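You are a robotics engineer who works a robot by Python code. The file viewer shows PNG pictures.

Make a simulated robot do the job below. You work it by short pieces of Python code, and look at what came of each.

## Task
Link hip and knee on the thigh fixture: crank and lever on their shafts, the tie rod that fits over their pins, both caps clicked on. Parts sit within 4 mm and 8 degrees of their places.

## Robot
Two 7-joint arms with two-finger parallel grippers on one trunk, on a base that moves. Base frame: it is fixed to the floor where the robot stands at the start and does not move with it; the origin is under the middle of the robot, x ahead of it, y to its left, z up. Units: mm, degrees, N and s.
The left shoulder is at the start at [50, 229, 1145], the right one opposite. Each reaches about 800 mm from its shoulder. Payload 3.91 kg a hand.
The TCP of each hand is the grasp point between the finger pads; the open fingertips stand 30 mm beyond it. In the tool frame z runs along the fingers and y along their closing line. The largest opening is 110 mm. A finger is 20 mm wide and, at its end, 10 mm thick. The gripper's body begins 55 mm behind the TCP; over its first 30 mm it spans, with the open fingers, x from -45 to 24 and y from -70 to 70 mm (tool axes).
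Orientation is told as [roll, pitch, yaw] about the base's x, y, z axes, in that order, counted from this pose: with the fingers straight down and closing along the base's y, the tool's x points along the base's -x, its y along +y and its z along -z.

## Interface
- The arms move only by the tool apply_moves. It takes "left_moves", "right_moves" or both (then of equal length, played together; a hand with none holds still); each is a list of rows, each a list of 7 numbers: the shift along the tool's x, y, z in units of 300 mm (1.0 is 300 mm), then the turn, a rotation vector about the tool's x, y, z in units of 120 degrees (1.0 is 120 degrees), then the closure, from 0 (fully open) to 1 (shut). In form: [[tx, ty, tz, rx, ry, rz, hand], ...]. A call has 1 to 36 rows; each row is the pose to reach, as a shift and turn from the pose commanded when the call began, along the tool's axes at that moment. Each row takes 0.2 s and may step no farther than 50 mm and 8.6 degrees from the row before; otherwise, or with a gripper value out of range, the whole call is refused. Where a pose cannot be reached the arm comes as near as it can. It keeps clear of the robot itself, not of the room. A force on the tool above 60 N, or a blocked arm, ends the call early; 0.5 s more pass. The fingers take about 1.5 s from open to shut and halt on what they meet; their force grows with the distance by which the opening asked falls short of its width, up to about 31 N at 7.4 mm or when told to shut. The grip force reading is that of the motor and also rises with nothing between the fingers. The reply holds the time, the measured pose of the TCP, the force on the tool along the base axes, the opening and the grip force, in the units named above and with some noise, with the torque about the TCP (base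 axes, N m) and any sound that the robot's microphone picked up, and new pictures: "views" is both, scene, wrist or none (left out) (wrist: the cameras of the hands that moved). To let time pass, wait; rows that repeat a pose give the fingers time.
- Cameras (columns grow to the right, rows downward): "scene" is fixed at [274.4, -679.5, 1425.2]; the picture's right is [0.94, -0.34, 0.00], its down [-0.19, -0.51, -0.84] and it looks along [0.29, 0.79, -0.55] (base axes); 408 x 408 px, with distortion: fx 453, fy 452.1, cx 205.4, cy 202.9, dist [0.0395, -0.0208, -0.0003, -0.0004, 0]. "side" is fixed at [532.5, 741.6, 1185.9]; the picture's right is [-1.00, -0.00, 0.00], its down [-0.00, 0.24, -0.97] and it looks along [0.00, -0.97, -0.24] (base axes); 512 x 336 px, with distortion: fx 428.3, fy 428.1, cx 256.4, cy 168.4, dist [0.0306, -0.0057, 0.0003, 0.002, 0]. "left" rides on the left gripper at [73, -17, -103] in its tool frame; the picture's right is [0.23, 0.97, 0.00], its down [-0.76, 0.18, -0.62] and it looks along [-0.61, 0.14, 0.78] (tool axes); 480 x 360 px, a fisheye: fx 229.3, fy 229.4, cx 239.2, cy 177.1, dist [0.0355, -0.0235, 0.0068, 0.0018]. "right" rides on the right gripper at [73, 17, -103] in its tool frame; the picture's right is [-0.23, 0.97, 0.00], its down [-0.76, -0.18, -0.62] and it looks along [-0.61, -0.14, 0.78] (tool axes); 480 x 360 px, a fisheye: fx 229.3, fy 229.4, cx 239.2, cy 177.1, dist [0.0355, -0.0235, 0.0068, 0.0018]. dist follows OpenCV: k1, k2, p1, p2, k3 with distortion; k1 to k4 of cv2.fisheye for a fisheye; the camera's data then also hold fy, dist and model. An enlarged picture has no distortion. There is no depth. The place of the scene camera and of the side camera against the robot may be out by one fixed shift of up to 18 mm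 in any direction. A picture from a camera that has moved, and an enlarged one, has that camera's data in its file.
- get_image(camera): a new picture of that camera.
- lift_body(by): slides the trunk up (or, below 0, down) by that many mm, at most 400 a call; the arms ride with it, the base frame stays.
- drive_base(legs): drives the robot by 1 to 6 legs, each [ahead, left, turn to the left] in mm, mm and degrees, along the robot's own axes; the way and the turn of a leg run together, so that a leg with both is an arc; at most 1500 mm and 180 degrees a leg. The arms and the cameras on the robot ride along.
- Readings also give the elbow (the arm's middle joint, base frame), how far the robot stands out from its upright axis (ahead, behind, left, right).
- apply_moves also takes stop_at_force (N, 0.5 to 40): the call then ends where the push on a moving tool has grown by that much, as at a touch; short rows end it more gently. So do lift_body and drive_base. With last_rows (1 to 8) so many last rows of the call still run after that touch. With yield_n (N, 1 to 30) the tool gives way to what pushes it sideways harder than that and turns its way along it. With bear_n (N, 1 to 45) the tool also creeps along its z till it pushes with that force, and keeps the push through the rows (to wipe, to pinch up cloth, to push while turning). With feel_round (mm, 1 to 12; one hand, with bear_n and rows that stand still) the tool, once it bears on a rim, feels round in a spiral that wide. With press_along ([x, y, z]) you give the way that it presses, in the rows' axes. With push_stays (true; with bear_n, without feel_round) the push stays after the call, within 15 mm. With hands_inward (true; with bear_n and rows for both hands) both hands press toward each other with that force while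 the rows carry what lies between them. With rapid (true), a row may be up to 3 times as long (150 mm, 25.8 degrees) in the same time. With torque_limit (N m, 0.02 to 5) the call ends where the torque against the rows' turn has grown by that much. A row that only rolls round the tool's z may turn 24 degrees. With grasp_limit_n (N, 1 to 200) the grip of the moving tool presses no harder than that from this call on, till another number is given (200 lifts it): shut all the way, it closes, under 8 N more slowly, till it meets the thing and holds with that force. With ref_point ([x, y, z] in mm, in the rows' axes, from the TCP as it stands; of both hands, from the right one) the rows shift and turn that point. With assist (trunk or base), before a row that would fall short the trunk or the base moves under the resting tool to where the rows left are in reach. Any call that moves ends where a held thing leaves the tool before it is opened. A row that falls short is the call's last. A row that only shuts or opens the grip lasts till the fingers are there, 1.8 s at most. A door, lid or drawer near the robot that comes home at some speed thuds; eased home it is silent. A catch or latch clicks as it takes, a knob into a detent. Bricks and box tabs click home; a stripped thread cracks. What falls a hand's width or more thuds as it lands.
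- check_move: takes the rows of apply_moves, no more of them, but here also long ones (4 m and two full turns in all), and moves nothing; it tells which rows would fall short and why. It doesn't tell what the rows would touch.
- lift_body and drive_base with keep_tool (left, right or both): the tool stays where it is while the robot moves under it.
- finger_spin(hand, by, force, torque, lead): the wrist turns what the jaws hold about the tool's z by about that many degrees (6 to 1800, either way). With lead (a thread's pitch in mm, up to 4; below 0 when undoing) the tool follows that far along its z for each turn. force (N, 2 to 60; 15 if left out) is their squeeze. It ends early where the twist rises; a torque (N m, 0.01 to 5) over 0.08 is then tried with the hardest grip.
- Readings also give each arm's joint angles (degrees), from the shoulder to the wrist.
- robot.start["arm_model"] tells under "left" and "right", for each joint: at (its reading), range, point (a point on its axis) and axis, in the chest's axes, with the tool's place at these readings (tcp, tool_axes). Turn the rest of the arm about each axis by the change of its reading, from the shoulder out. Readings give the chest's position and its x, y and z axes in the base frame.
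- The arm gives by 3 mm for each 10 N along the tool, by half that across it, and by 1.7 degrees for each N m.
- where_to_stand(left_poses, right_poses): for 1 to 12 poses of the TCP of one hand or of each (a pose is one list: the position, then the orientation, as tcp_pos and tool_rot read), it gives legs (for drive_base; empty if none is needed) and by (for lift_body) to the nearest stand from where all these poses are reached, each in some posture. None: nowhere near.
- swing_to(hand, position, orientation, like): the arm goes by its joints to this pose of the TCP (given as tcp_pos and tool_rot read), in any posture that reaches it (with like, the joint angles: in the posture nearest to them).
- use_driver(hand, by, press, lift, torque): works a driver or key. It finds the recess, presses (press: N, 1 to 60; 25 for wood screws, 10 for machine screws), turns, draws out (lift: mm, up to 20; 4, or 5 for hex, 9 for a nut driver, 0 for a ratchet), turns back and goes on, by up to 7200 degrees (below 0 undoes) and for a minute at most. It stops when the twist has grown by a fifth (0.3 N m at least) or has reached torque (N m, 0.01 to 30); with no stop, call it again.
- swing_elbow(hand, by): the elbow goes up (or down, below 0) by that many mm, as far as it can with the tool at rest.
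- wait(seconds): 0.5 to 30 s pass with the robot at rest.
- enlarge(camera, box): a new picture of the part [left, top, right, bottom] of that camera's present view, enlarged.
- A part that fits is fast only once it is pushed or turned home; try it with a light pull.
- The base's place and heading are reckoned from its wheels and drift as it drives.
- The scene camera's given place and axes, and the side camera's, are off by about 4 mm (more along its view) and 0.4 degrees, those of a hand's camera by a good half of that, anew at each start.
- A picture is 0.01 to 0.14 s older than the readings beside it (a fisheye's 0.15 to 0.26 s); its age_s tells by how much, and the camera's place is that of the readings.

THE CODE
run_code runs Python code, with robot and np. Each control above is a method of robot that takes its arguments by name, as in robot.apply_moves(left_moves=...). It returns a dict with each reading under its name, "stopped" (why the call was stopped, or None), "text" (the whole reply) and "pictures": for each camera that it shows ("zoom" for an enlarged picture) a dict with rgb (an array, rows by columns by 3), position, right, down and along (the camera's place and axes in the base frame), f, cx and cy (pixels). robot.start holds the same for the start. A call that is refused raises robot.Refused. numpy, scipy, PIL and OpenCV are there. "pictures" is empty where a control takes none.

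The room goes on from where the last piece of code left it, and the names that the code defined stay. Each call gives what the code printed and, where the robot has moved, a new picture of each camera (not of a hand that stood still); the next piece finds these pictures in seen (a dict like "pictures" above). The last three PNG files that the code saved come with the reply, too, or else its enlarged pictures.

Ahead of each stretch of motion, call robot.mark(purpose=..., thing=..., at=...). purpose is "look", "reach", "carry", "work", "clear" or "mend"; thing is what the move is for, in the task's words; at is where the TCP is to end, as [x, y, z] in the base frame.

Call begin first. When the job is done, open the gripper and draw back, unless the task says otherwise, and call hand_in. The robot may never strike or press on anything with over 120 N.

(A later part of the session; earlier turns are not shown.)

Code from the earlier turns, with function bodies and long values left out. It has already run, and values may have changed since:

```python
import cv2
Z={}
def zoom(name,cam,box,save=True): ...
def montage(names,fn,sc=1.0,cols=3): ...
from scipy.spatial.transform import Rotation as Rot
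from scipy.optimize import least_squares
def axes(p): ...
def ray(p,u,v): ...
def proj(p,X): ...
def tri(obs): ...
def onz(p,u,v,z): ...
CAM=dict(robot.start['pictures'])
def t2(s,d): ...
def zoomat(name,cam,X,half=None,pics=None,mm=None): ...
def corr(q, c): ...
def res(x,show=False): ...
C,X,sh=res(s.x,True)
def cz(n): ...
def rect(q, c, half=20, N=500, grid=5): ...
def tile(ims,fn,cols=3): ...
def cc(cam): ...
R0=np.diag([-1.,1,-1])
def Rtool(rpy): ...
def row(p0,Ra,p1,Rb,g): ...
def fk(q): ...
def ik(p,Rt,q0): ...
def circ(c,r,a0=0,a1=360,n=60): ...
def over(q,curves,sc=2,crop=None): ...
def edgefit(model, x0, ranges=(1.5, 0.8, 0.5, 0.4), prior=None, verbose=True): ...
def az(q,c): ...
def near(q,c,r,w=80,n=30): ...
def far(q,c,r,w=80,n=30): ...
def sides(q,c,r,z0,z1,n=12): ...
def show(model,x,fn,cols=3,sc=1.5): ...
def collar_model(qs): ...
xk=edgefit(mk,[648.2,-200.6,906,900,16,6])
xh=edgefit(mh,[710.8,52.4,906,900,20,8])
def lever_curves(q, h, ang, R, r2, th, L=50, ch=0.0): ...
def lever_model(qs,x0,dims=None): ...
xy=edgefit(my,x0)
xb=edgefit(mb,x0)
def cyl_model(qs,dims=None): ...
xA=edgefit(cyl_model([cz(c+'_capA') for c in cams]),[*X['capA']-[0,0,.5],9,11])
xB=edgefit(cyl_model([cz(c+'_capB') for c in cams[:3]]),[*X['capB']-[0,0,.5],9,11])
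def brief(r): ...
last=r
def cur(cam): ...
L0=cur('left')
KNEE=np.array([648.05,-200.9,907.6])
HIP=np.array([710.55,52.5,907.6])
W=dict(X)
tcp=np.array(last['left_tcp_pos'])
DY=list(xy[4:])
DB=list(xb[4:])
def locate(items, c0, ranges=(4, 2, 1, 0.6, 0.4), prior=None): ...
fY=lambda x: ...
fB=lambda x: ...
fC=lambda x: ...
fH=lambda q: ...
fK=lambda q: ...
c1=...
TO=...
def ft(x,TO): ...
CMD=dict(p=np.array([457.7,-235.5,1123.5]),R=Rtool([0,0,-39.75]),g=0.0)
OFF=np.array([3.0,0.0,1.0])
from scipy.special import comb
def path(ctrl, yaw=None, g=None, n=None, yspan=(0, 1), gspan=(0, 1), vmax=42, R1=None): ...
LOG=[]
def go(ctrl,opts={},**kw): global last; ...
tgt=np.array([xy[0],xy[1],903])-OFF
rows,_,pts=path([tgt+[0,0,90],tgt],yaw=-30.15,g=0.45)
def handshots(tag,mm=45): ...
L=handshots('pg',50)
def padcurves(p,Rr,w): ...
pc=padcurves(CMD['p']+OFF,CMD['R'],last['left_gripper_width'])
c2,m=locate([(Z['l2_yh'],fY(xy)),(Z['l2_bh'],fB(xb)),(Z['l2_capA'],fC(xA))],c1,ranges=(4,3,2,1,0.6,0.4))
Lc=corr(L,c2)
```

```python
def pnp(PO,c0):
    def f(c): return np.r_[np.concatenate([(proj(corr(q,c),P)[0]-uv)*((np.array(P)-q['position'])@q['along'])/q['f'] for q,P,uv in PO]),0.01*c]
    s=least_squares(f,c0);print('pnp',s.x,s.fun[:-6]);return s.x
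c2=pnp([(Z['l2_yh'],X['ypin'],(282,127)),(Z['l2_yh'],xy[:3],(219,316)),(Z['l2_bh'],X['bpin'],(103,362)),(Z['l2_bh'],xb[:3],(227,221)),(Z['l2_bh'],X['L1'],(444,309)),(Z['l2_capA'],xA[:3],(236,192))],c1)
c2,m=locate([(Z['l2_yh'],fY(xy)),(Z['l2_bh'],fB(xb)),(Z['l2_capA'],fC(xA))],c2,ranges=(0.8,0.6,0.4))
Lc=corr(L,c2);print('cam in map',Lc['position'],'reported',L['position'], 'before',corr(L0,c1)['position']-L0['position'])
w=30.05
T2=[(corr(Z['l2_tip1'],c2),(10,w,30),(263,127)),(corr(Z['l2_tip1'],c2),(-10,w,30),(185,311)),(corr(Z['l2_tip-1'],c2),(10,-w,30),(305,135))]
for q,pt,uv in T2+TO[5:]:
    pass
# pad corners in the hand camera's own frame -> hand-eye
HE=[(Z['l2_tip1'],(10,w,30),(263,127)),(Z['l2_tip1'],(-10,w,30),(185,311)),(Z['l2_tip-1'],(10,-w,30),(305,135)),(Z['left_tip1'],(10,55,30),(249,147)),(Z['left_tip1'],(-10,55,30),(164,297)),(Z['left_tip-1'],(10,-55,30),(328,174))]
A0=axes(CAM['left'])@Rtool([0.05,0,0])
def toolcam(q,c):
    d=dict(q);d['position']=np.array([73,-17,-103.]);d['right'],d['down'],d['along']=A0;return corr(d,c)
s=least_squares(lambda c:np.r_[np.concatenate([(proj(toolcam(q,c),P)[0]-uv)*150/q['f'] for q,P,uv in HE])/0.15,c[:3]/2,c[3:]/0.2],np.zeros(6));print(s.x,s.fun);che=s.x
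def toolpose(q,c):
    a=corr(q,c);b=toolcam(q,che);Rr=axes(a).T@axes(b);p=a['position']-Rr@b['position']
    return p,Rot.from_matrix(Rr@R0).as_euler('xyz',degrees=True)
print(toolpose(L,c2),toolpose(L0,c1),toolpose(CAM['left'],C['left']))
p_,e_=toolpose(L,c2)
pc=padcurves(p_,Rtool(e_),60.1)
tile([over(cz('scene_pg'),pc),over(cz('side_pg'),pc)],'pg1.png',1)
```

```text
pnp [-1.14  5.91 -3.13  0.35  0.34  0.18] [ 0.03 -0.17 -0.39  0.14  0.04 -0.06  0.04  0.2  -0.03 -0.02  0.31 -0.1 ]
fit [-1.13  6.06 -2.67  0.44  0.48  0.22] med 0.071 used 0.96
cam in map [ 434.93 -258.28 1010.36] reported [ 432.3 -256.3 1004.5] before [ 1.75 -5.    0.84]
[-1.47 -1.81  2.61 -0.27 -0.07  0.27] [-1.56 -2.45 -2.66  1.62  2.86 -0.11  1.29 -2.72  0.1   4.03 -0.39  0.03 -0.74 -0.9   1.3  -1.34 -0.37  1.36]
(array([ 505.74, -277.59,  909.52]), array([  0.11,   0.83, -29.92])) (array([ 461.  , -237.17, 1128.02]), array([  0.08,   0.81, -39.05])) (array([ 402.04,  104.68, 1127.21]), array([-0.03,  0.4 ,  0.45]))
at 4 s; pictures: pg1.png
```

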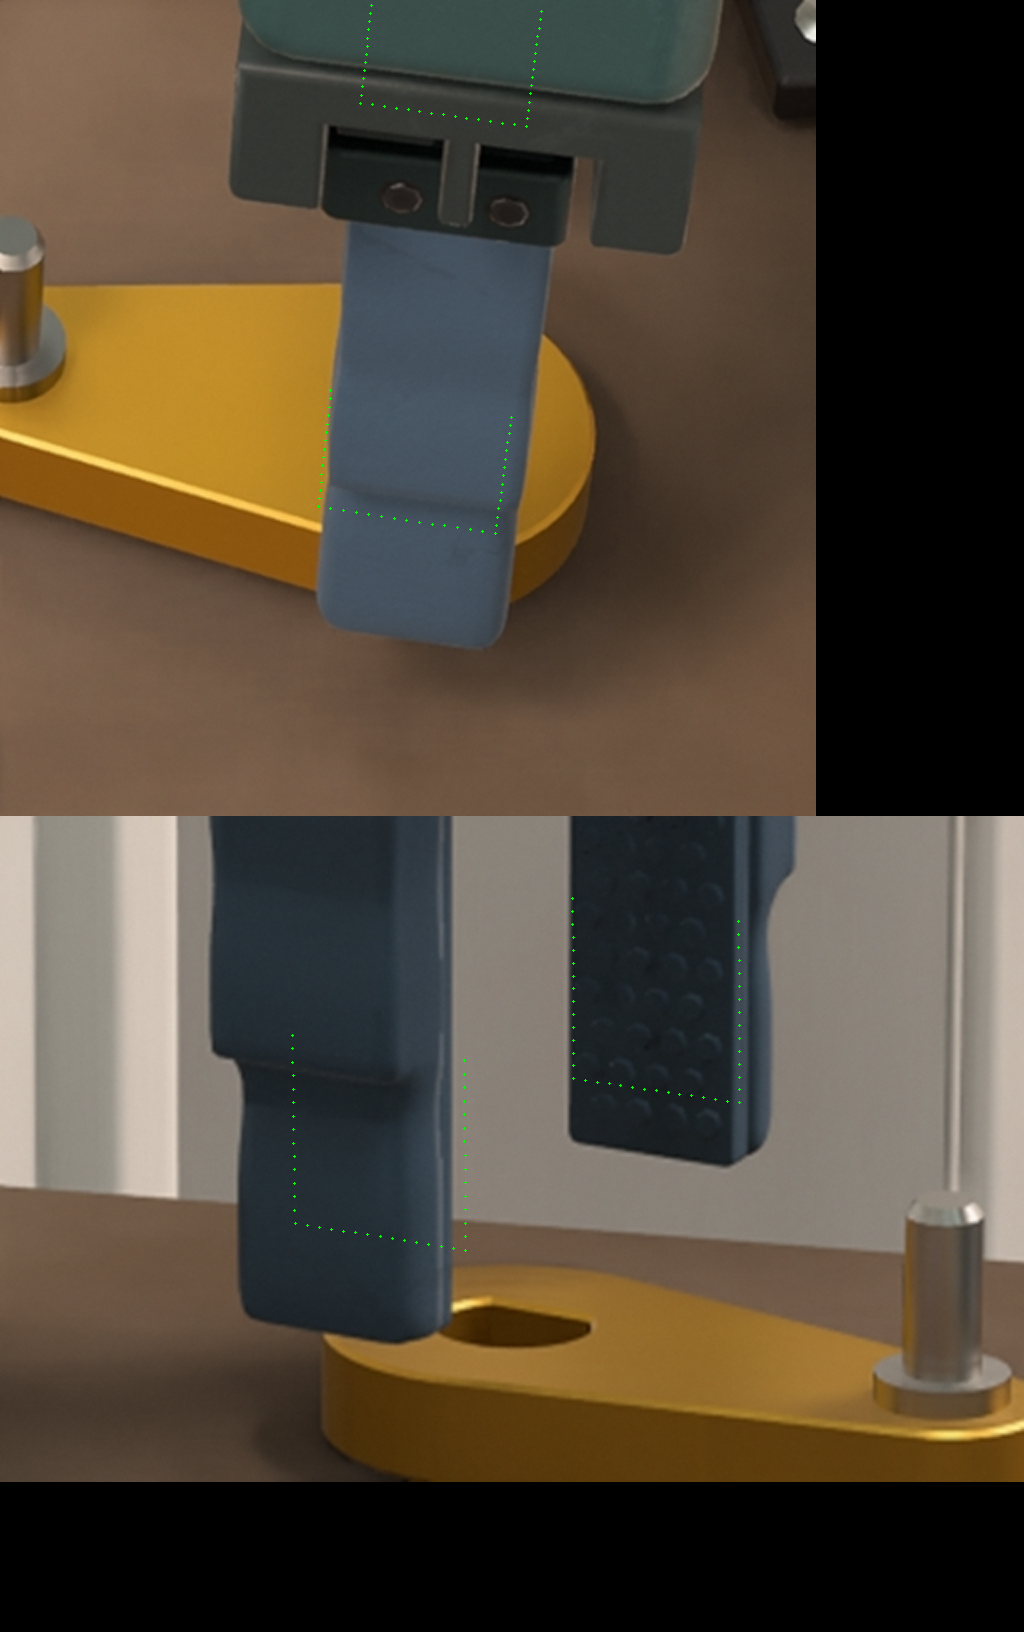

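```python
print(Z['l2_yh']['age_s'])
last=robot.wait(seconds=0.5);brief(last)
L=cur('left')
zoomat('l2_bh','left',W['bh'],mm=45,pics={'left':L});zoomat('l2_yh','left',W['yh'],mm=50,pics={'left':L});zoomat('l2_capA','left',W['capA'],mm=25,pics={'left':L})
for s_ in(1,-1): zoomat(f'l3_tip{s_}','left',CMD['p']+CMD['R']@[0,s_*32,25],mm=20,pics={'left':L})
handshots('pg',50)
print(L['position'],Z['l2_yh']['position'],Z['l2_yh']['age_s'])
tile([Z[k]['rgb'] for k in['l2_yh','l2_bh','l2_capA','l3_tip1','l3_tip-1','side_pg']],'pg2.png')
```

```text
0.232
{'stopped': None, 'time': 5.0, 'left_tcp_pos': [504.1, -279.2, 900.9], 'left_tool_rot': [-0.2, 0.1, -30.4], 'left_force': [0.3, 0.5, 0.0], 'left_mean force': [0.24, -0.31, -0.31], 'left_wrist_torque': [0.02, 0.0, 0.03], 'left_gripper_width': 60.1, 'left_gripper_force': 0.0, 'left_joint angles': [87.3, 29.5, -96.3, 95.6, -92.9, 82.5, -104.0], 'left_elbow': [568.0, 12.5, 1131.6], 'robot x, y, heading': [82.8, -54.6, -39.6], 'chest position': [82.8, -56.4, 1146.5]}
[ 432.2 -256.  1004.8] [ 432.2 -256.  1004.8] 0.24
at 5 s; pictures: scene, side, pg2.png
```

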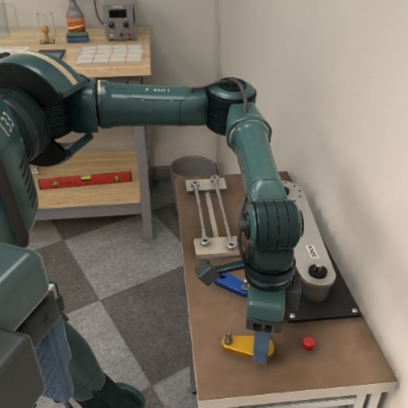

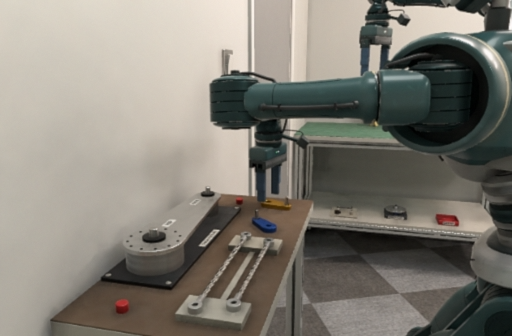

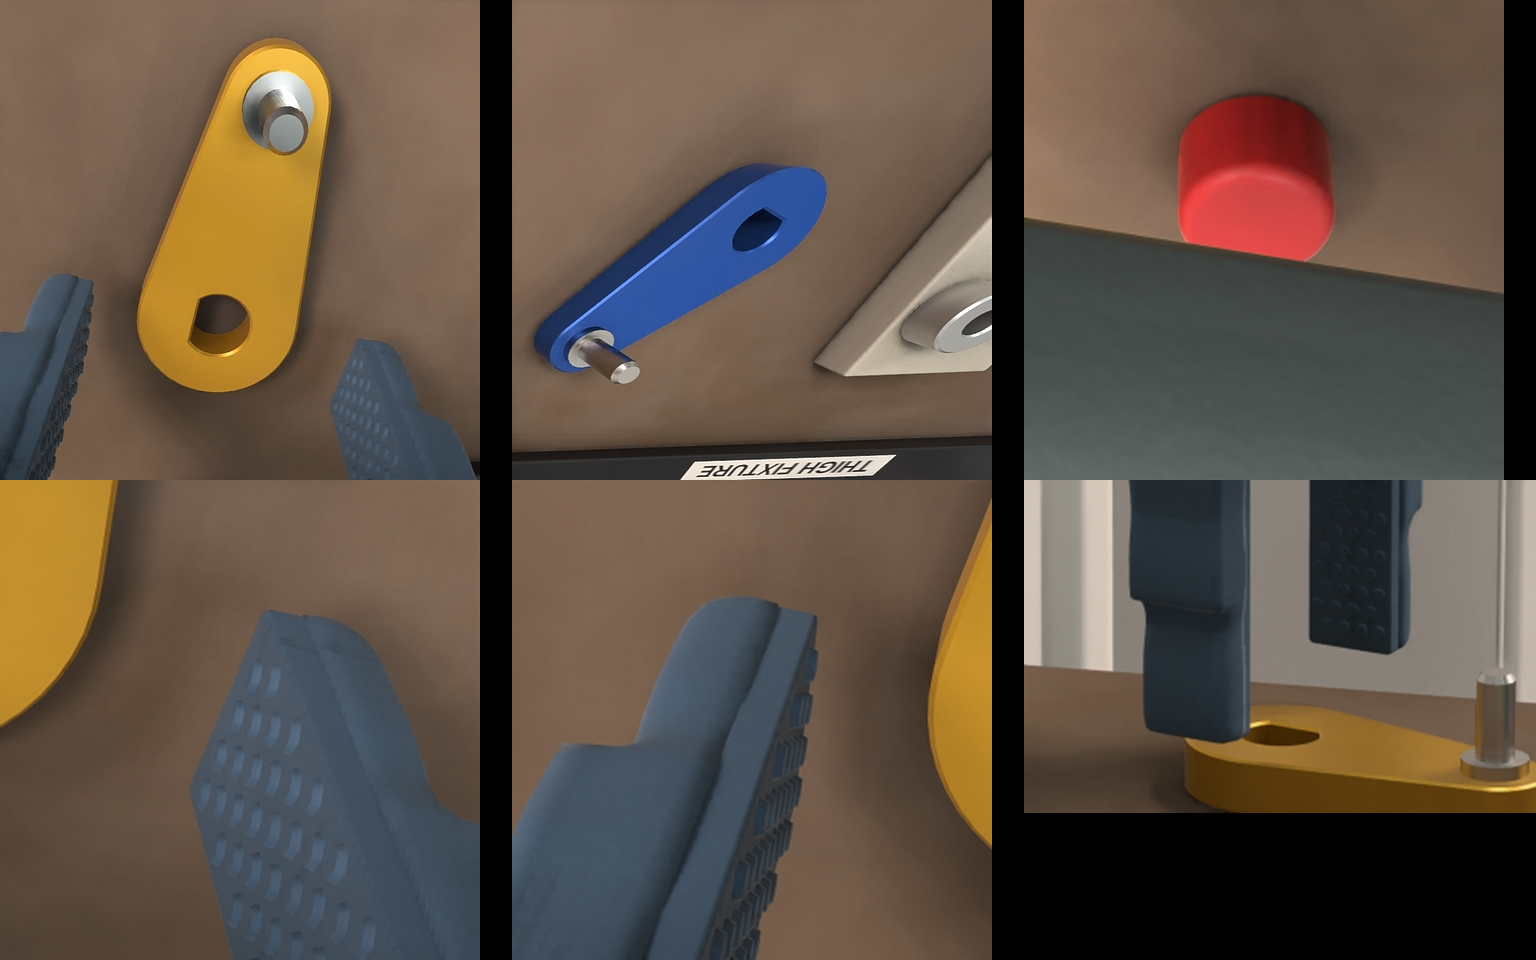

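```python
c2=pnp([(Z['l2_yh'],X['ypin'],(286,133)),(Z['l2_yh'],xy[:3],(220,324)),(Z['l2_bh'],X['bpin'],(115,374)),(Z['l2_bh'],xb[:3],(246,229)),(Z['l2_bh'],X['L1'],(469,322))],c2)
c2,m=locate([(Z['l2_yh'],fY(xy)),(Z['l2_bh'],fB(xb)),(Z['l2_capA'],lambda q:[fC(xA)(q)[i] for i in(0,2,3)])],c2,ranges=(0.8,0.6,0.4))
HE2=[(q,(P[0],P[1]+0.7*np.sign(P[1]),P[2]),uv) for q,P,uv in HE]
s=least_squares(lambda c:np.r_[np.concatenate([(proj(toolcam(q,c),P)[0]-uv)*150/q['f'] for q,P,uv in HE2])/0.3,c[:3]/2,c[3:]/0.2],np.zeros(6));print(s.x,s.fun);che=s.x
p_,e_=toolpose(L,c2);print(p_,e_,p_-CMD['p'],corr(L,c2)['position']-L['position'])
pc=padcurves(p_,Rtool(e_),61.5)
tile([over(cz('scene_pg'),pc,1.5),over(cz('side_pg'),pc,1.5)],'pg1.png',2)
```

```text
pnp [-1.43  2.7   0.3   0.17  0.38 -0.45] [ 0.32  0.01 -0.24  0.1  -0.15 -0.18 -0.01  0.05  0.08  0.02]
fit [-0.99  3.34  1.63  0.51  0.51 -0.48] med 0.064 used 0.96
[-1.43 -0.84  0.55 -0.06 -0.07  0.16] [-0.21 -0.72 -0.55  0.61  0.43 -0.38  0.03 -0.92 -0.18  1.81  0.26 -0.22 -0.72 -0.42  0.27 -0.29 -0.35  0.8 ]
[ 506.86 -277.67  902.71] [ -0.2    0.61 -29.51] [3.72 0.62 0.71] [ 3.18 -2.02  0.8 ]
at 5 s; pictures: pg1.png
```

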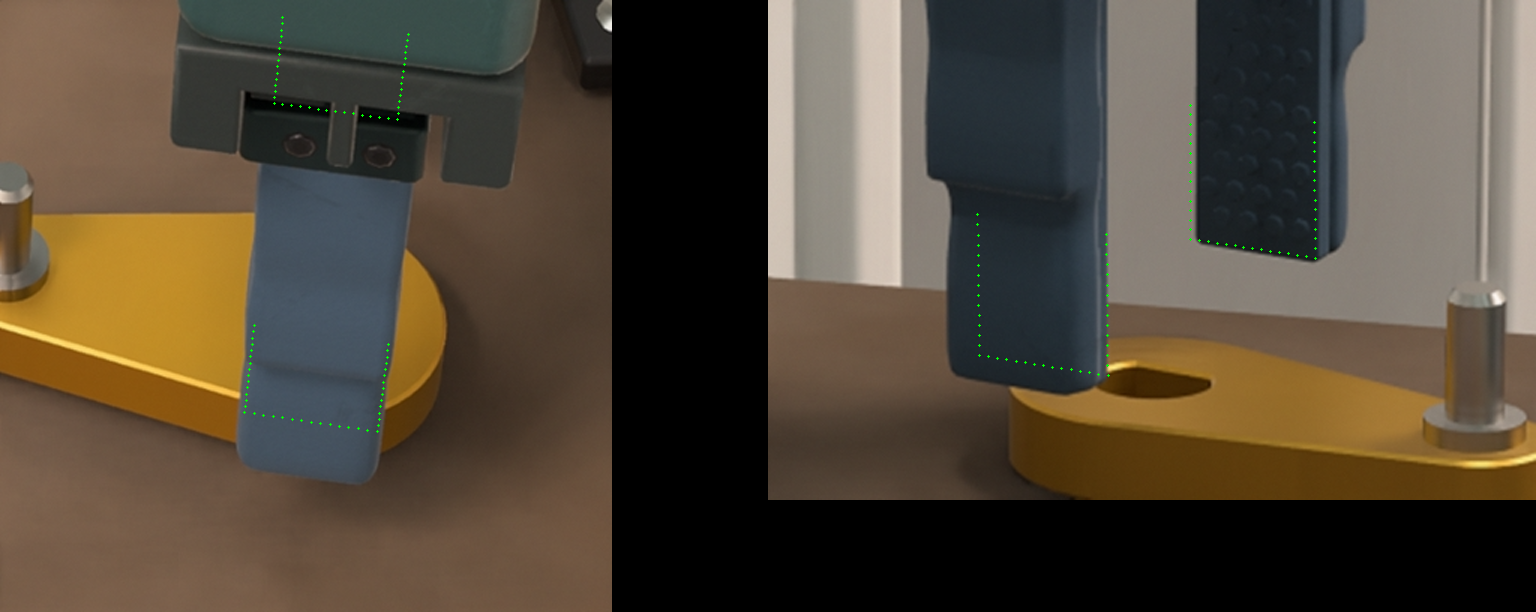

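```python
CMD['p']=np.array([506.6,-277.9,902.2]);OFF=np.zeros(3);REP=np.array([2.4,1.4,1.4])  # map = reported + REP
def grip(g,**opts):
    global last
    last=robot.apply_moves(left_moves=[[0,0,0,0,0,0,g]],**opts);CMD['g']=g;brief(last);return last
def go_grip(p,g,yaw=None,n=4,**opts):
    global last
    rows,end,_=path([p],yaw=yaw,n=n);rows.append(rows[-1][:6]+[g])
    last=robot.apply_moves(left_moves=rows,**opts);CMD.update(end);CMD['g']=g;brief(last);print('meas-cmd',np.array(last['left_tcp_pos'])+REP-CMD['p'])
go_grip([506.1,-278.3,881.4],1.0)
L=handshots('g',55)
tile([Z[k]['rgb'] for k in['scene_g','side_g','left_g']],'g.png')
```

```text
{'stopped': None, 'time': 7.1, 'left_tcp_pos': [503.7, -278.7, 881.5], 'left_tool_rot': [-0.2, 0.1, -30.4], 'left_force': [-0.5, 0.8, 0.3], 'left_wrist_torque': [0.0, 0.02, -0.04], 'left_gripper_width': 39.4, 'left_gripper_force': 30.7, 'left_joint angles': [85.4, 29.1, -97.3, 94.8, -94.8, 80.6, -104.1], 'left_elbow': [568.0, 10.8, 1120.8], 'robot x, y, heading': [82.8, -54.6, -39.6], 'chest position': [82.8, -56.4, 1146.5]}
  > left joints allow a turn about the tool's z of: [60.0, -280.0]
meas-cmd [-0.   1.   1.5]
at 7 s; pictures: scene, left, side, g.png
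```

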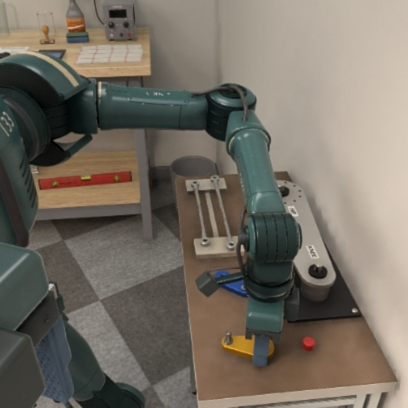

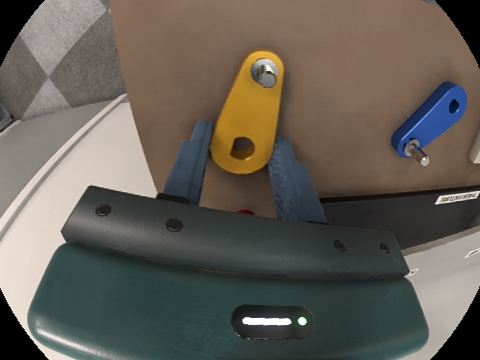

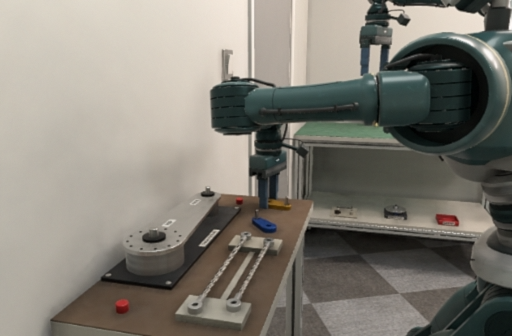

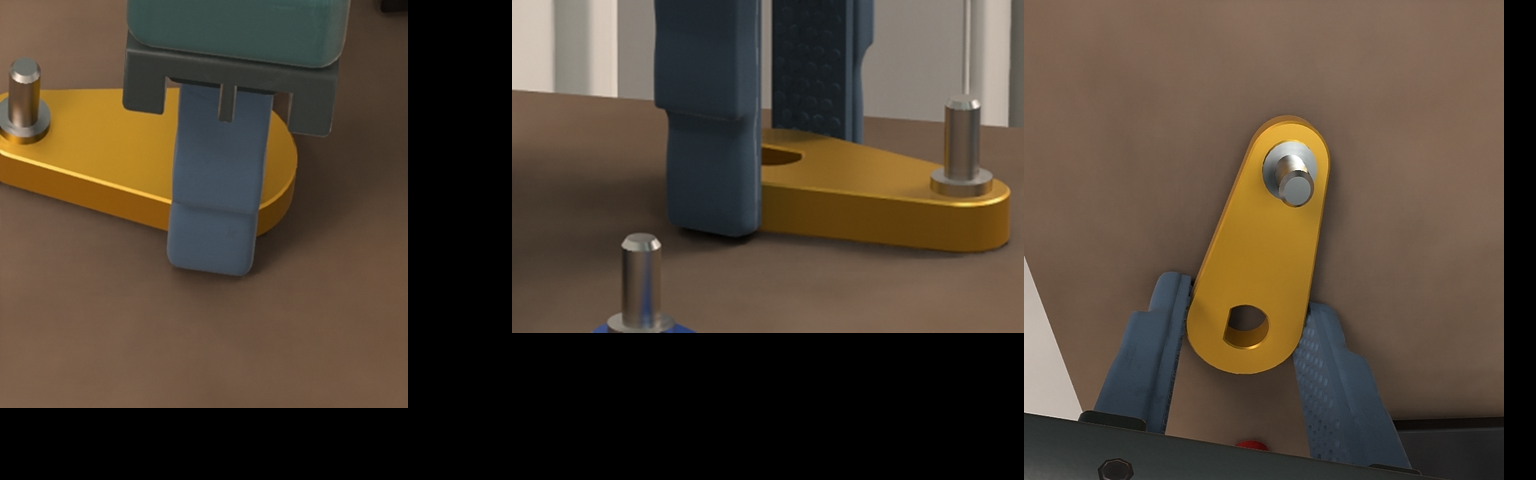

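```python
xg=edgefit(lever_model([cz('scene_g'),cz('side_g')],xy[:4],DY),xy[:4])
robot.mark(purpose='carry',thing='crank',at=[708,51,938])
tgt=np.array([710.5,52.5,960.5])
ctrl=[[506,-278,1010],[705,45,1040],tgt]
rows,_,pts=path(ctrl,yaw=4.0);print(pts.round(0));print(robot.check_move(left_moves=rows)['text'])
go(ctrl,yaw=4.0)
def settle():
    global last
    last=robot.wait(seconds=0.5);print('settled',last['left_tcp_pos'],last['left_tool_rot'],'F',last['left_mean force'],'w',last['left_gripper_width'],'meas-cmd',np.array(last['left_tcp_pos'])+REP-CMD['p'])
settle()
def shots(tag,c,mm=55,lmm=None):
    L=cur('left');zoomat('scene_'+tag,'scene',c+np.array([3,0,-7]),mm=mm);zoomat('side_'+tag,'side',c+np.array([0,0,-7]),mm=mm*.7);zoomat('left_'+tag,'left',c,mm=lmm or mm,pics={'left':L})
    tile([cv2.resize(Z[k+tag]['rgb'],None,fx=1.5,fy=1.5,interpolation=cv2.INTER_CUBIC) for k in['scene_','side_','left_']],'shots.png',2);return L
L=shots('h',np.array([695,51,928.]))
```

```text
fit [ 506.47 -277.75  861.47  150.33] med 0.052 used 0.66
[[ 506. -278.  886.]
 [ 507. -276.  899.]
 [ 512. -269.  917.]
 [ 520. -255.  937.]
 [ 534. -233.  955.]
 [ 550. -207.  971.]
 [ 569. -176.  984.]
 [ 589. -144.  993.]
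 [ 610. -110. 1000.]
 [ 630.  -77. 1004.]
 [ 650.  -44. 1004.]
 [ 669.  -15. 1002.]
 [ 685.   12.  996.]
 [ 698.   32.  988.]
 [ 706.   46.  976.]
 [ 710.   52.  965.]
 [ 710.   52.  960.]]
every row is in reach
{'stopped': None, 'time': 10.9, 'left_tcp_pos': [708.1, 52.2, 961.5], 'left_tool_rot': [0.0, 0.1, 3.8], 'left_force': [0.0, -0.4, -0.4], 'left_wrist_torque': [0.04, 0.0, -0.04], 'left_gripper_width': 39.4, 'left_gripper_force': 30.3, 'left_joint angles': [91.8, 81.6, -91.0, 94.8, -89.6, 90.8, -123.1], 'left_elbow': [513.8, 280.2, 1146.7], 'robot x, y, heading': [82.8, -54.6, -39.6], 'chest position': [82.4, -55.6, 1144.5]}
  > left joints allow a turn about the tool's z of: [50.0, -290.0]
cmd [710.5  52.5 960.5] meas-cmd [-2.4 -0.3  1. ]
settled [708.1, 52.0, 961.7] [0.0, 0.1, 3.8] F [-0.09, 0.08, -0.57] w 39.4 meas-cmd [0.  0.9 2.6]
at 11 s; pictures: scene, left, side, shots.png
```

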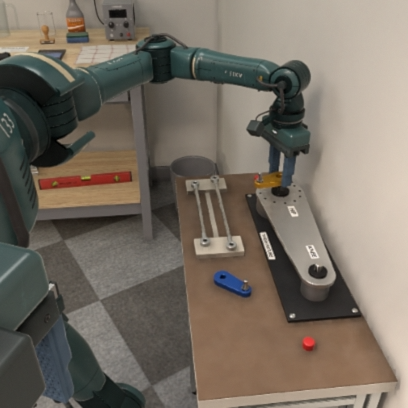

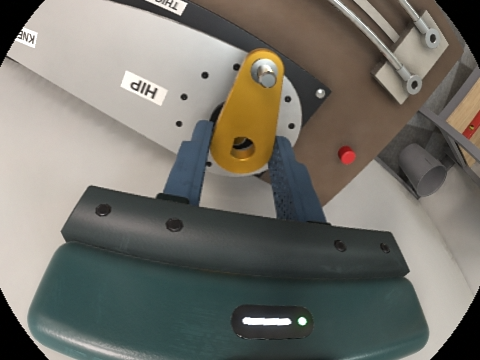

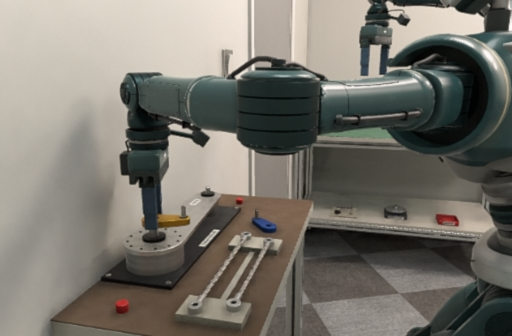

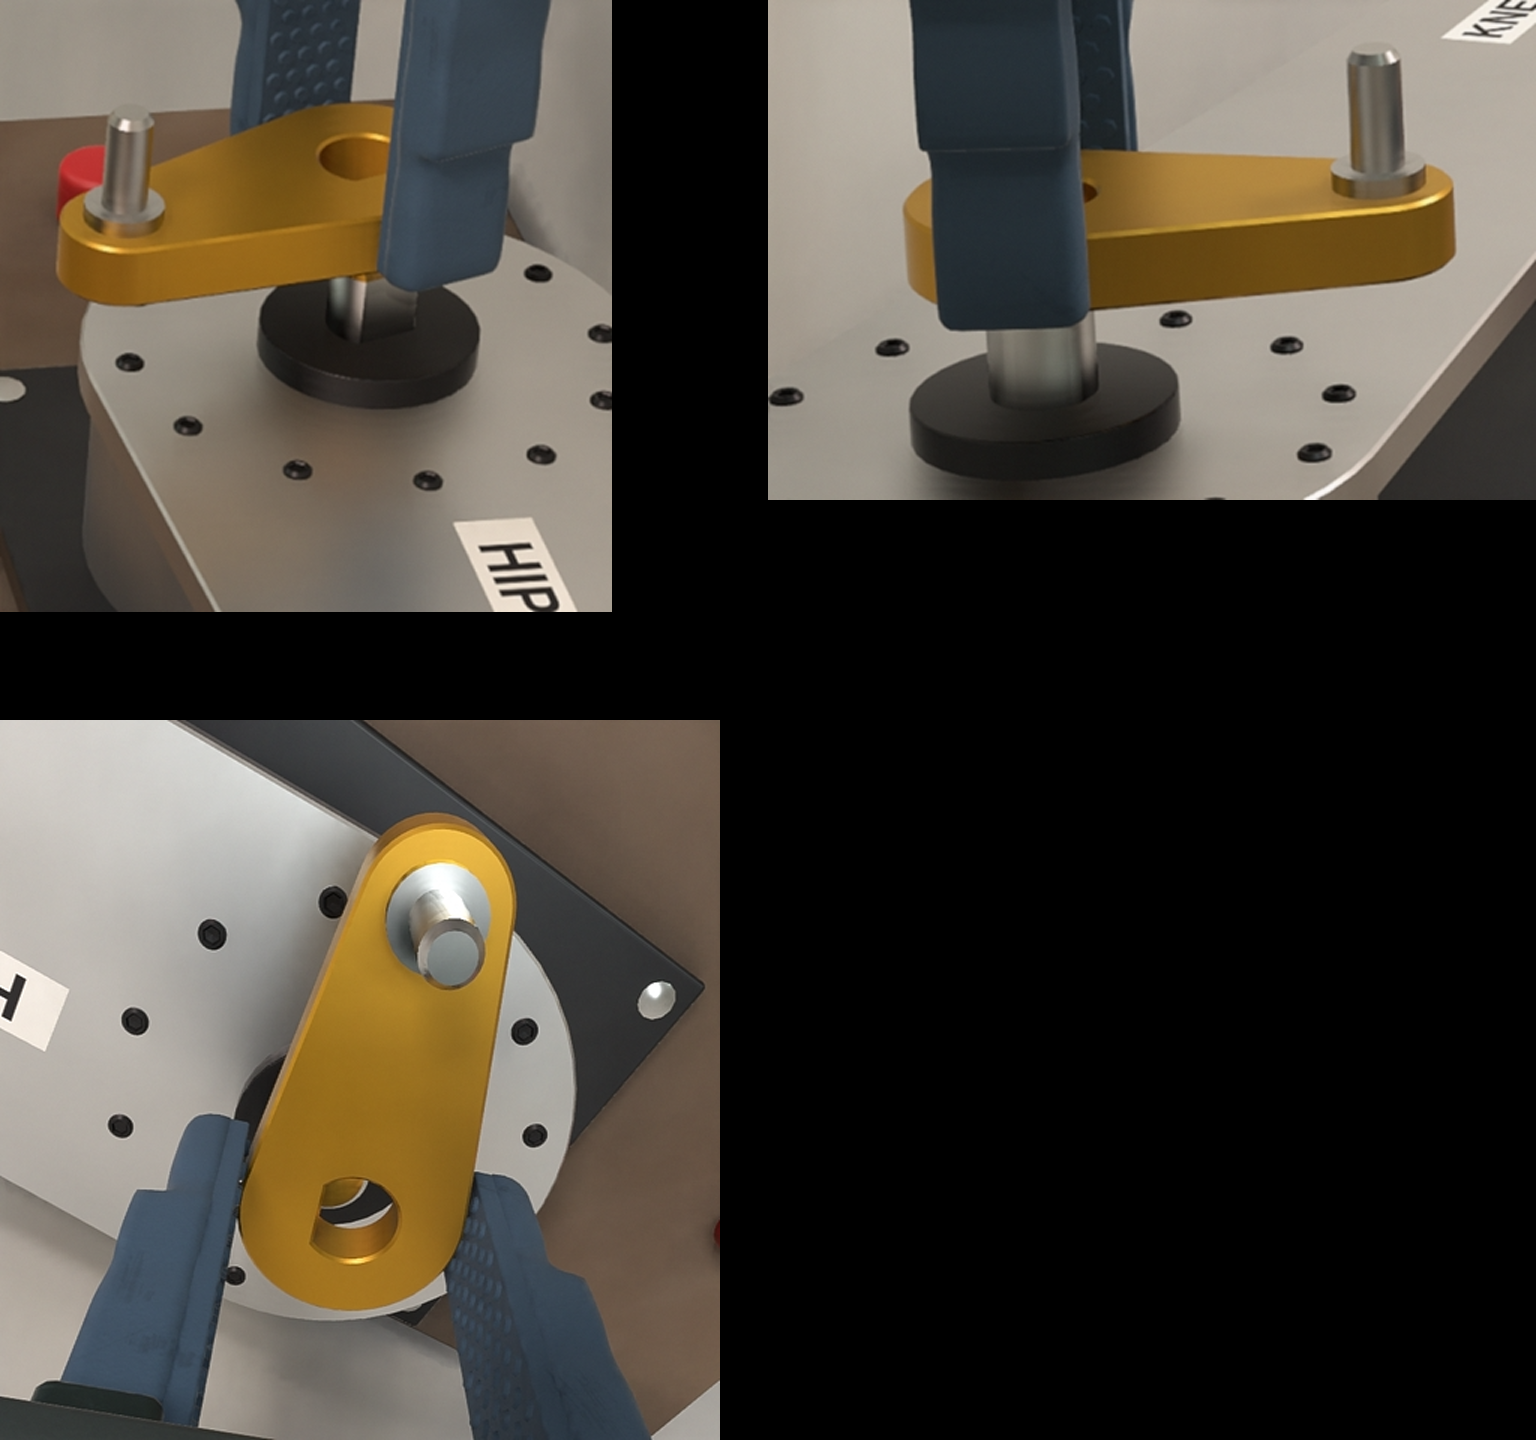

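```python
pt=tri([(cz('scene_h'),131/1.5,115/1.5),(cz('side_h'),605/1.5,50/1.5)]);print(pt)
x0=[*(pt[0]+[49.9,3.5,-21]),184]
m=lever_model([cz('scene_h'),cz('side_h')],x0,DY);xc=edgefit(m,x0);ims=show(m,xc,None)
# screws round the hip, from the start zooms
sS=[(254,815),(157,835),(96,881),(91,940),(144,998),(243,1038),(362,1047),(465,1024),(523,974),(520,914),(462,859),(366,823)]
scr=np.array([onz(cz('s_hip'),u/1.5,(v-612)/1.5,902.6) for u,v in sS]);d=scr-HIP;print(np.c_[np.hypot(d[:,0],d[:,1]),np.degrees(np.arctan2(d[:,1],d[:,0]))].T,scr.mean(0))
print(proj(corr(Z['left_h'],c2),scr)*1.5+[0,720])
tile(ims,'a.png')
```

```text
(array([658.27,  51.84, 961.67]), [array([ 0.06, -0.  ,  0.05]), array([-0.06,  0.  , -0.05])])
fit [708.11  56.53 940.55 184.86] med 0.093 used 0.73
[[  44.24   44.34   44.18   44.     44.09   44.26   43.97   44.12   44.13   44.04   44.2    44.47]
 [  76.24  105.79  136.21  166.17 -163.66 -133.85 -103.84  -73.91  -43.54  -13.72   16.35   46.08]] [710.6   52.58 902.6 ]
[[ 503.22 1222.17]
 [ 546.61 1134.58]
 [ 536.58 1027.48]
 [ 463.71  936.96]
 [ 344.04  897.07]
 [ 222.46  928.38]
 [ 145.27 1017.26]
 [ 129.   1122.42]
 [ 168.6  1215.09]
 [ 242.99 1274.28]
 [ 334.43 1296.47]
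 [ 426.26 1279.54]]
at 11 s; pictures: a.png
```

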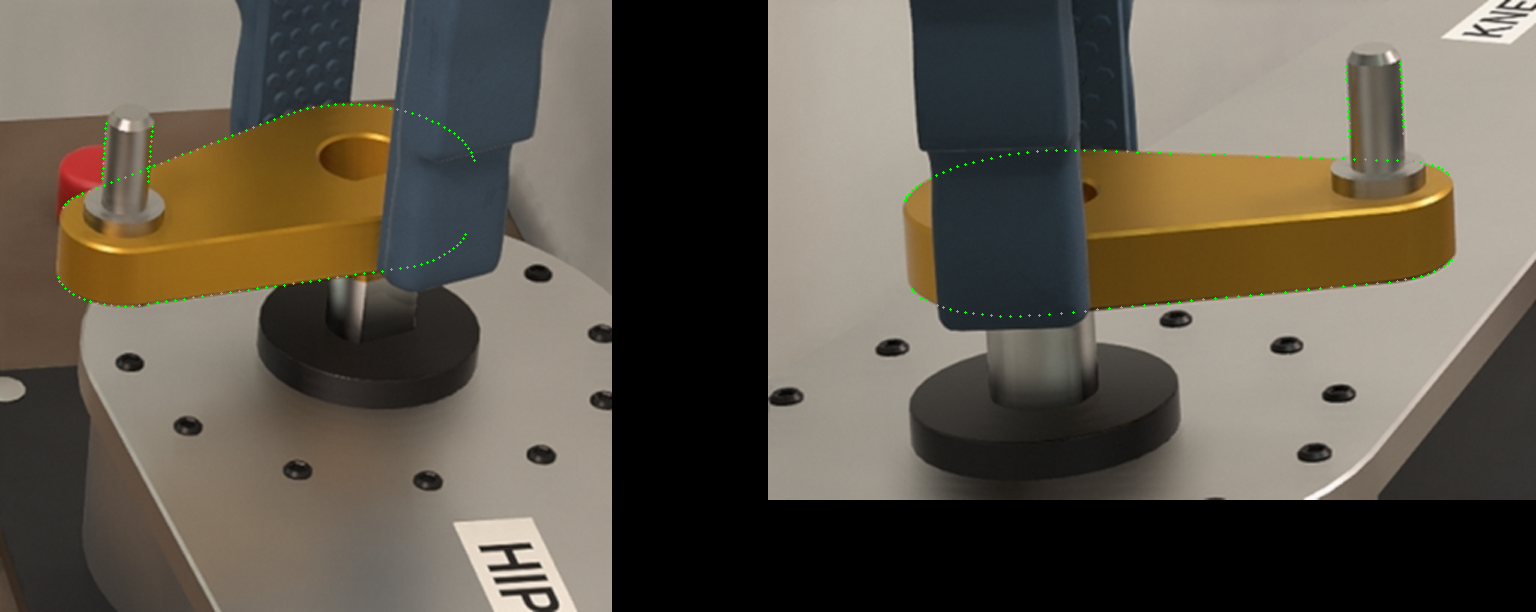

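```python
scr=np.array([HIP+[44.15*np.cos(a),44.15*np.sin(a),-5] for a in np.radians(76.15+30*np.arange(12))])
def uvL(u,v): return ((u+.5)/1.5-.5,(v-720+.5)/1.5-.5)
PO=[(Z['left_h'],scr[i],uvL(*uv)) for i,uv in[(1,(535,1135)),(2,(524,1031)),(4,(333,902)),(5,(212,934)),(6,(135,1021)),(7,(120,1125)),(9,(235,1276))]]+[(Z['left_h'],X['sc3'],uvL(656,1000))]
c3=pnp(PO,c2);print(toolpose(L,c3))
m=lever_model([cz('scene_h'),cz('side_h'),corr(Z['left_h'],c3)],xc,DY);xc2=edgefit(m,xc)
m=lever_model([corr(Z['left_h'],c3)],xc,DY);xc3=edgefit(m,xc,prior=[0,0,100,0])
def dshape(c,r,fl,ang):
    a=np.degrees(np.arccos(fl/r));A=circ(c,r,ang+a,ang+360-a,40);return np.r_[A,np.linspace(A[-1],A[0],10)]
tile([over(corr(Z['left_h'],c3),[cv for _,cv in m(xc2)]+[dshape(HIP+[0,0,13],8,6,-86),circ(HIP,20)],2)],'a.png')
```

```text
pnp [ 0.72  2.16  0.22  0.18  0.6  -0.29] [-0.03  0.03  0.09 -0.04 -0.03 -0.05 -0.03 -0.02 -0.03 -0.01  0.1   0.16 -0.06 -0.11 -0.01  0.04]
(array([708.56,  56.24, 961.79]), array([0.29, 0.26, 4.67]))
fit [708.12  56.38 940.59 184.76] med 0.158 used 0.81
fit [708.19  56.22 940.55 184.64] med 0.203 used 0.97
at 11 s; pictures: a.png
```

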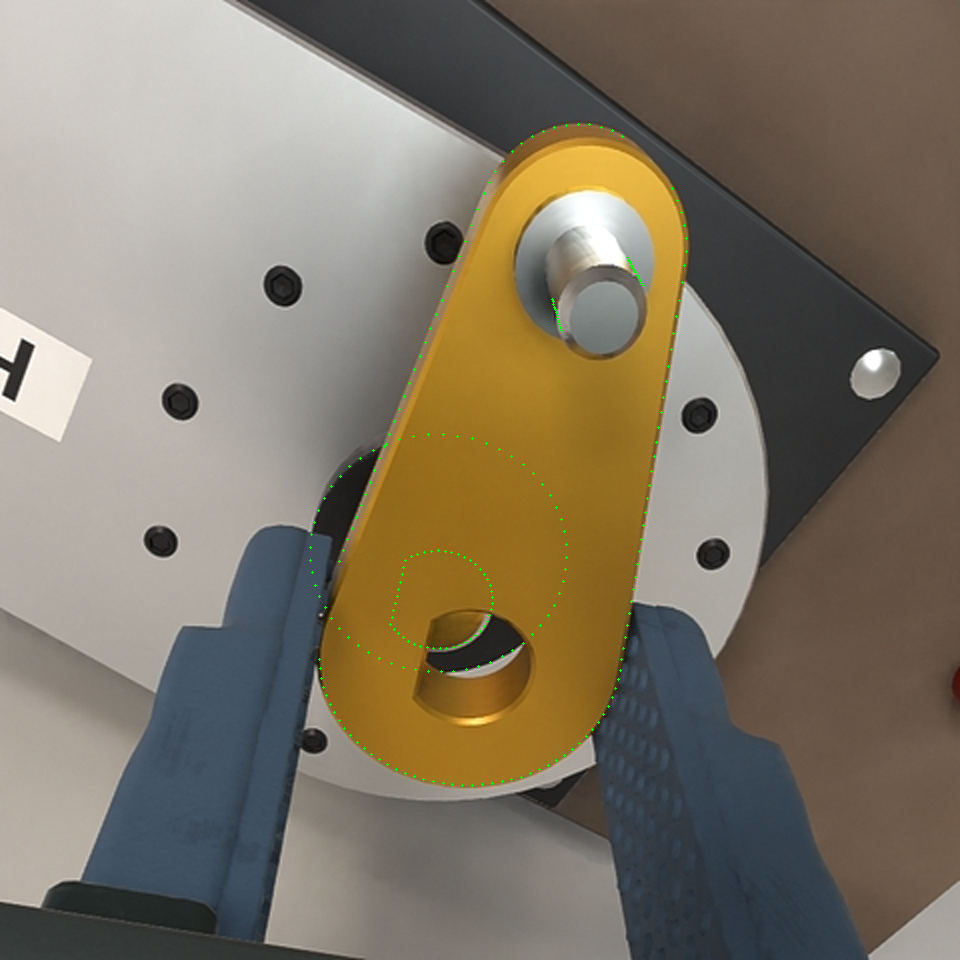

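```python
def yawnow(): return Rot.from_matrix(CMD['R']@R0).as_euler('xyz',degrees=True)[2]
def nudge(d,dyaw=0,n=3,opts={},g=None): return go([CMD['p']+d],yaw=yawnow()+dyaw,n=n,opts=opts,g=g)
nudge([2.4,-3.9,-5.5],-0.7);settle()
L=shots('h',np.array([695,51,928.]))
x0=[*HIP[:2],935.1,184.05]
m=lever_model([cz('scene_h'),cz('side_h')],x0,DY);xc=edgefit(m,x0);print(xc[:3]-HIP);tile(show(m,xc,None),'shots.png')
```

```text
{'stopped': None, 'time': 12.2, 'left_tcp_pos': [710.3, 46.7, 955.6], 'left_tool_rot': [0.0, 0.1, 3.4], 'left_force': [-0.6, 0.5, 0.1], 'left_wrist_torque': [-0.02, 0.0, -0.02], 'left_gripper_width': 39.4, 'left_gripper_force': 31.0, 'left_joint angles': [91.2, 80.8, -91.3, 94.1, -89.7, 90.0, -123.4], 'left_elbow': [515.2, 277.7, 1146.1], 'robot x, y, heading': [82.8, -54.6, -39.6], 'chest position': [82.5, -55.7, 1144.5]}
  > left joints allow a turn about the tool's z of: [40.0, -290.0]
cmd [712.9  48.6 955. ] meas-cmd [-2.6 -1.9  0.6]
settled [710.3, 46.8, 955.4] [0.0, 0.1, 3.4] F [-0.06, -0.17, -0.85] w 39.4 meas-cmd [-0.2 -0.4  1.8]
fit [710.48  52.43 935.   184.53] med 0.089 used 0.74
[-0.07 -0.07 27.4 ]
at 13 s; pictures: scene, left, side, shots.png
```

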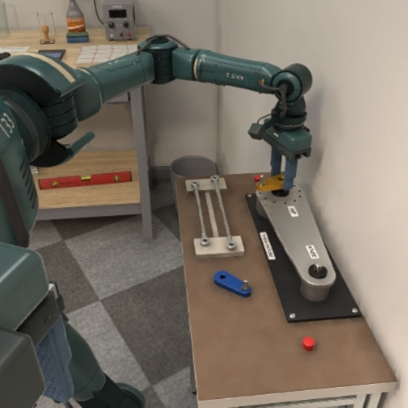

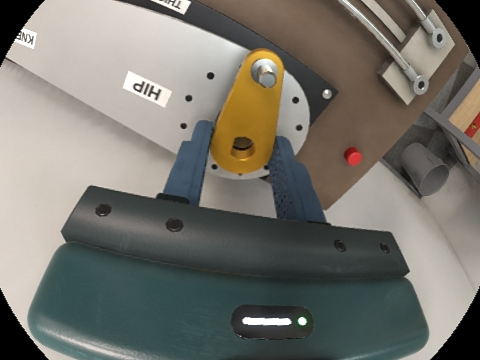

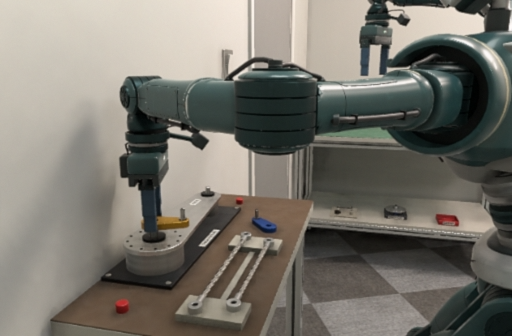

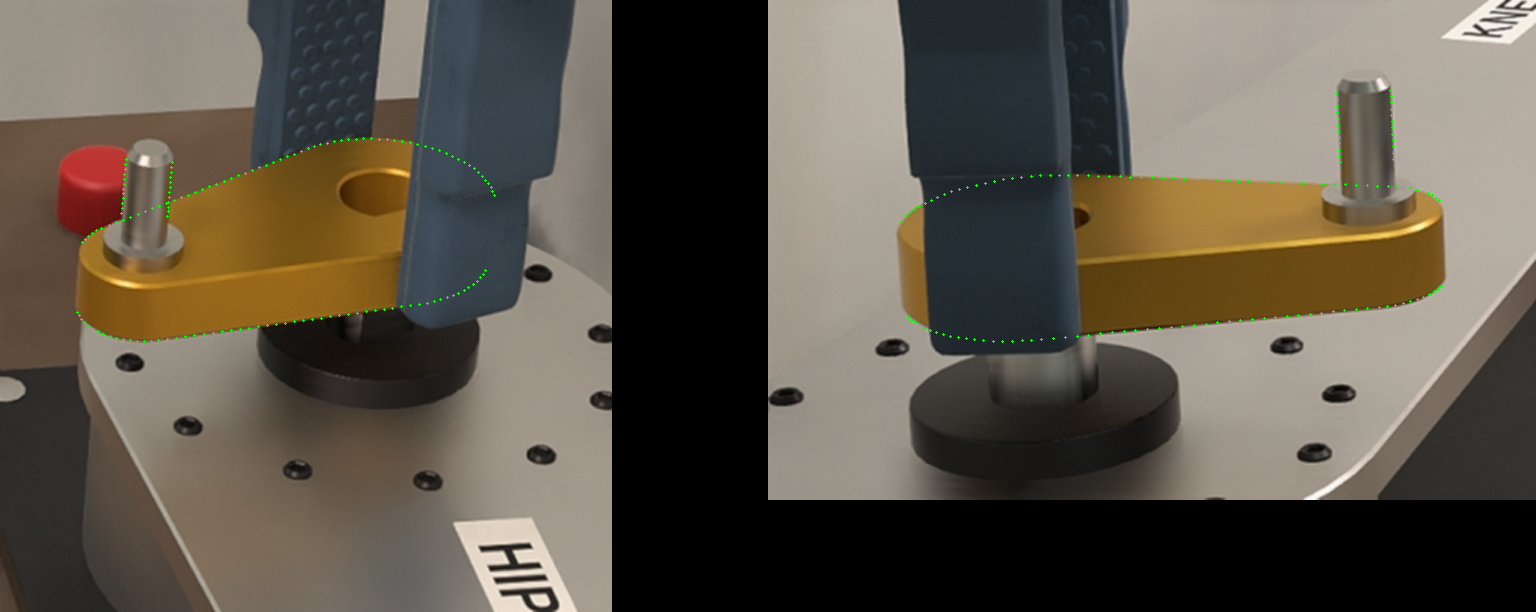

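```python
z0=last['left_tcp_pos'][2]
nudge([0,0,-17.5],0,n=8,opts=dict(stop_at_force=12));print('down',z0-last['left_tcp_pos'][2])
L=shots('h',np.array([695,51,925.]))
```

```text
{'stopped': None, 'time': 14.5, 'left_tcp_pos': [710.8, 47.7, 939.4], 'left_tool_rot': [-0.2, 0.1, 3.6], 'left_force': [0.5, 1.8, 2.2], 'left_wrist_torque': [0.0, -0.01, 0.01], 'left_gripper_width': 39.4, 'left_gripper_force': 31.3, 'left_joint angles': [89.3, 80.8, -92.0, 94.1, -90.3, 87.3, -123.3], 'left_elbow': [517.7, 276.3, 1142.6], 'robot x, y, heading': [82.8, -54.6, -39.6], 'chest position': [82.1, -55.4, 1144.6]}
  > left joints allow a turn about the tool's z of: [40.0, -290.0]
cmd [712.9  48.6 937.5] meas-cmd [-2.1 -0.9  1.9]
down 16.0
at 15 s; pictures: scene, left, side, shots.png
```

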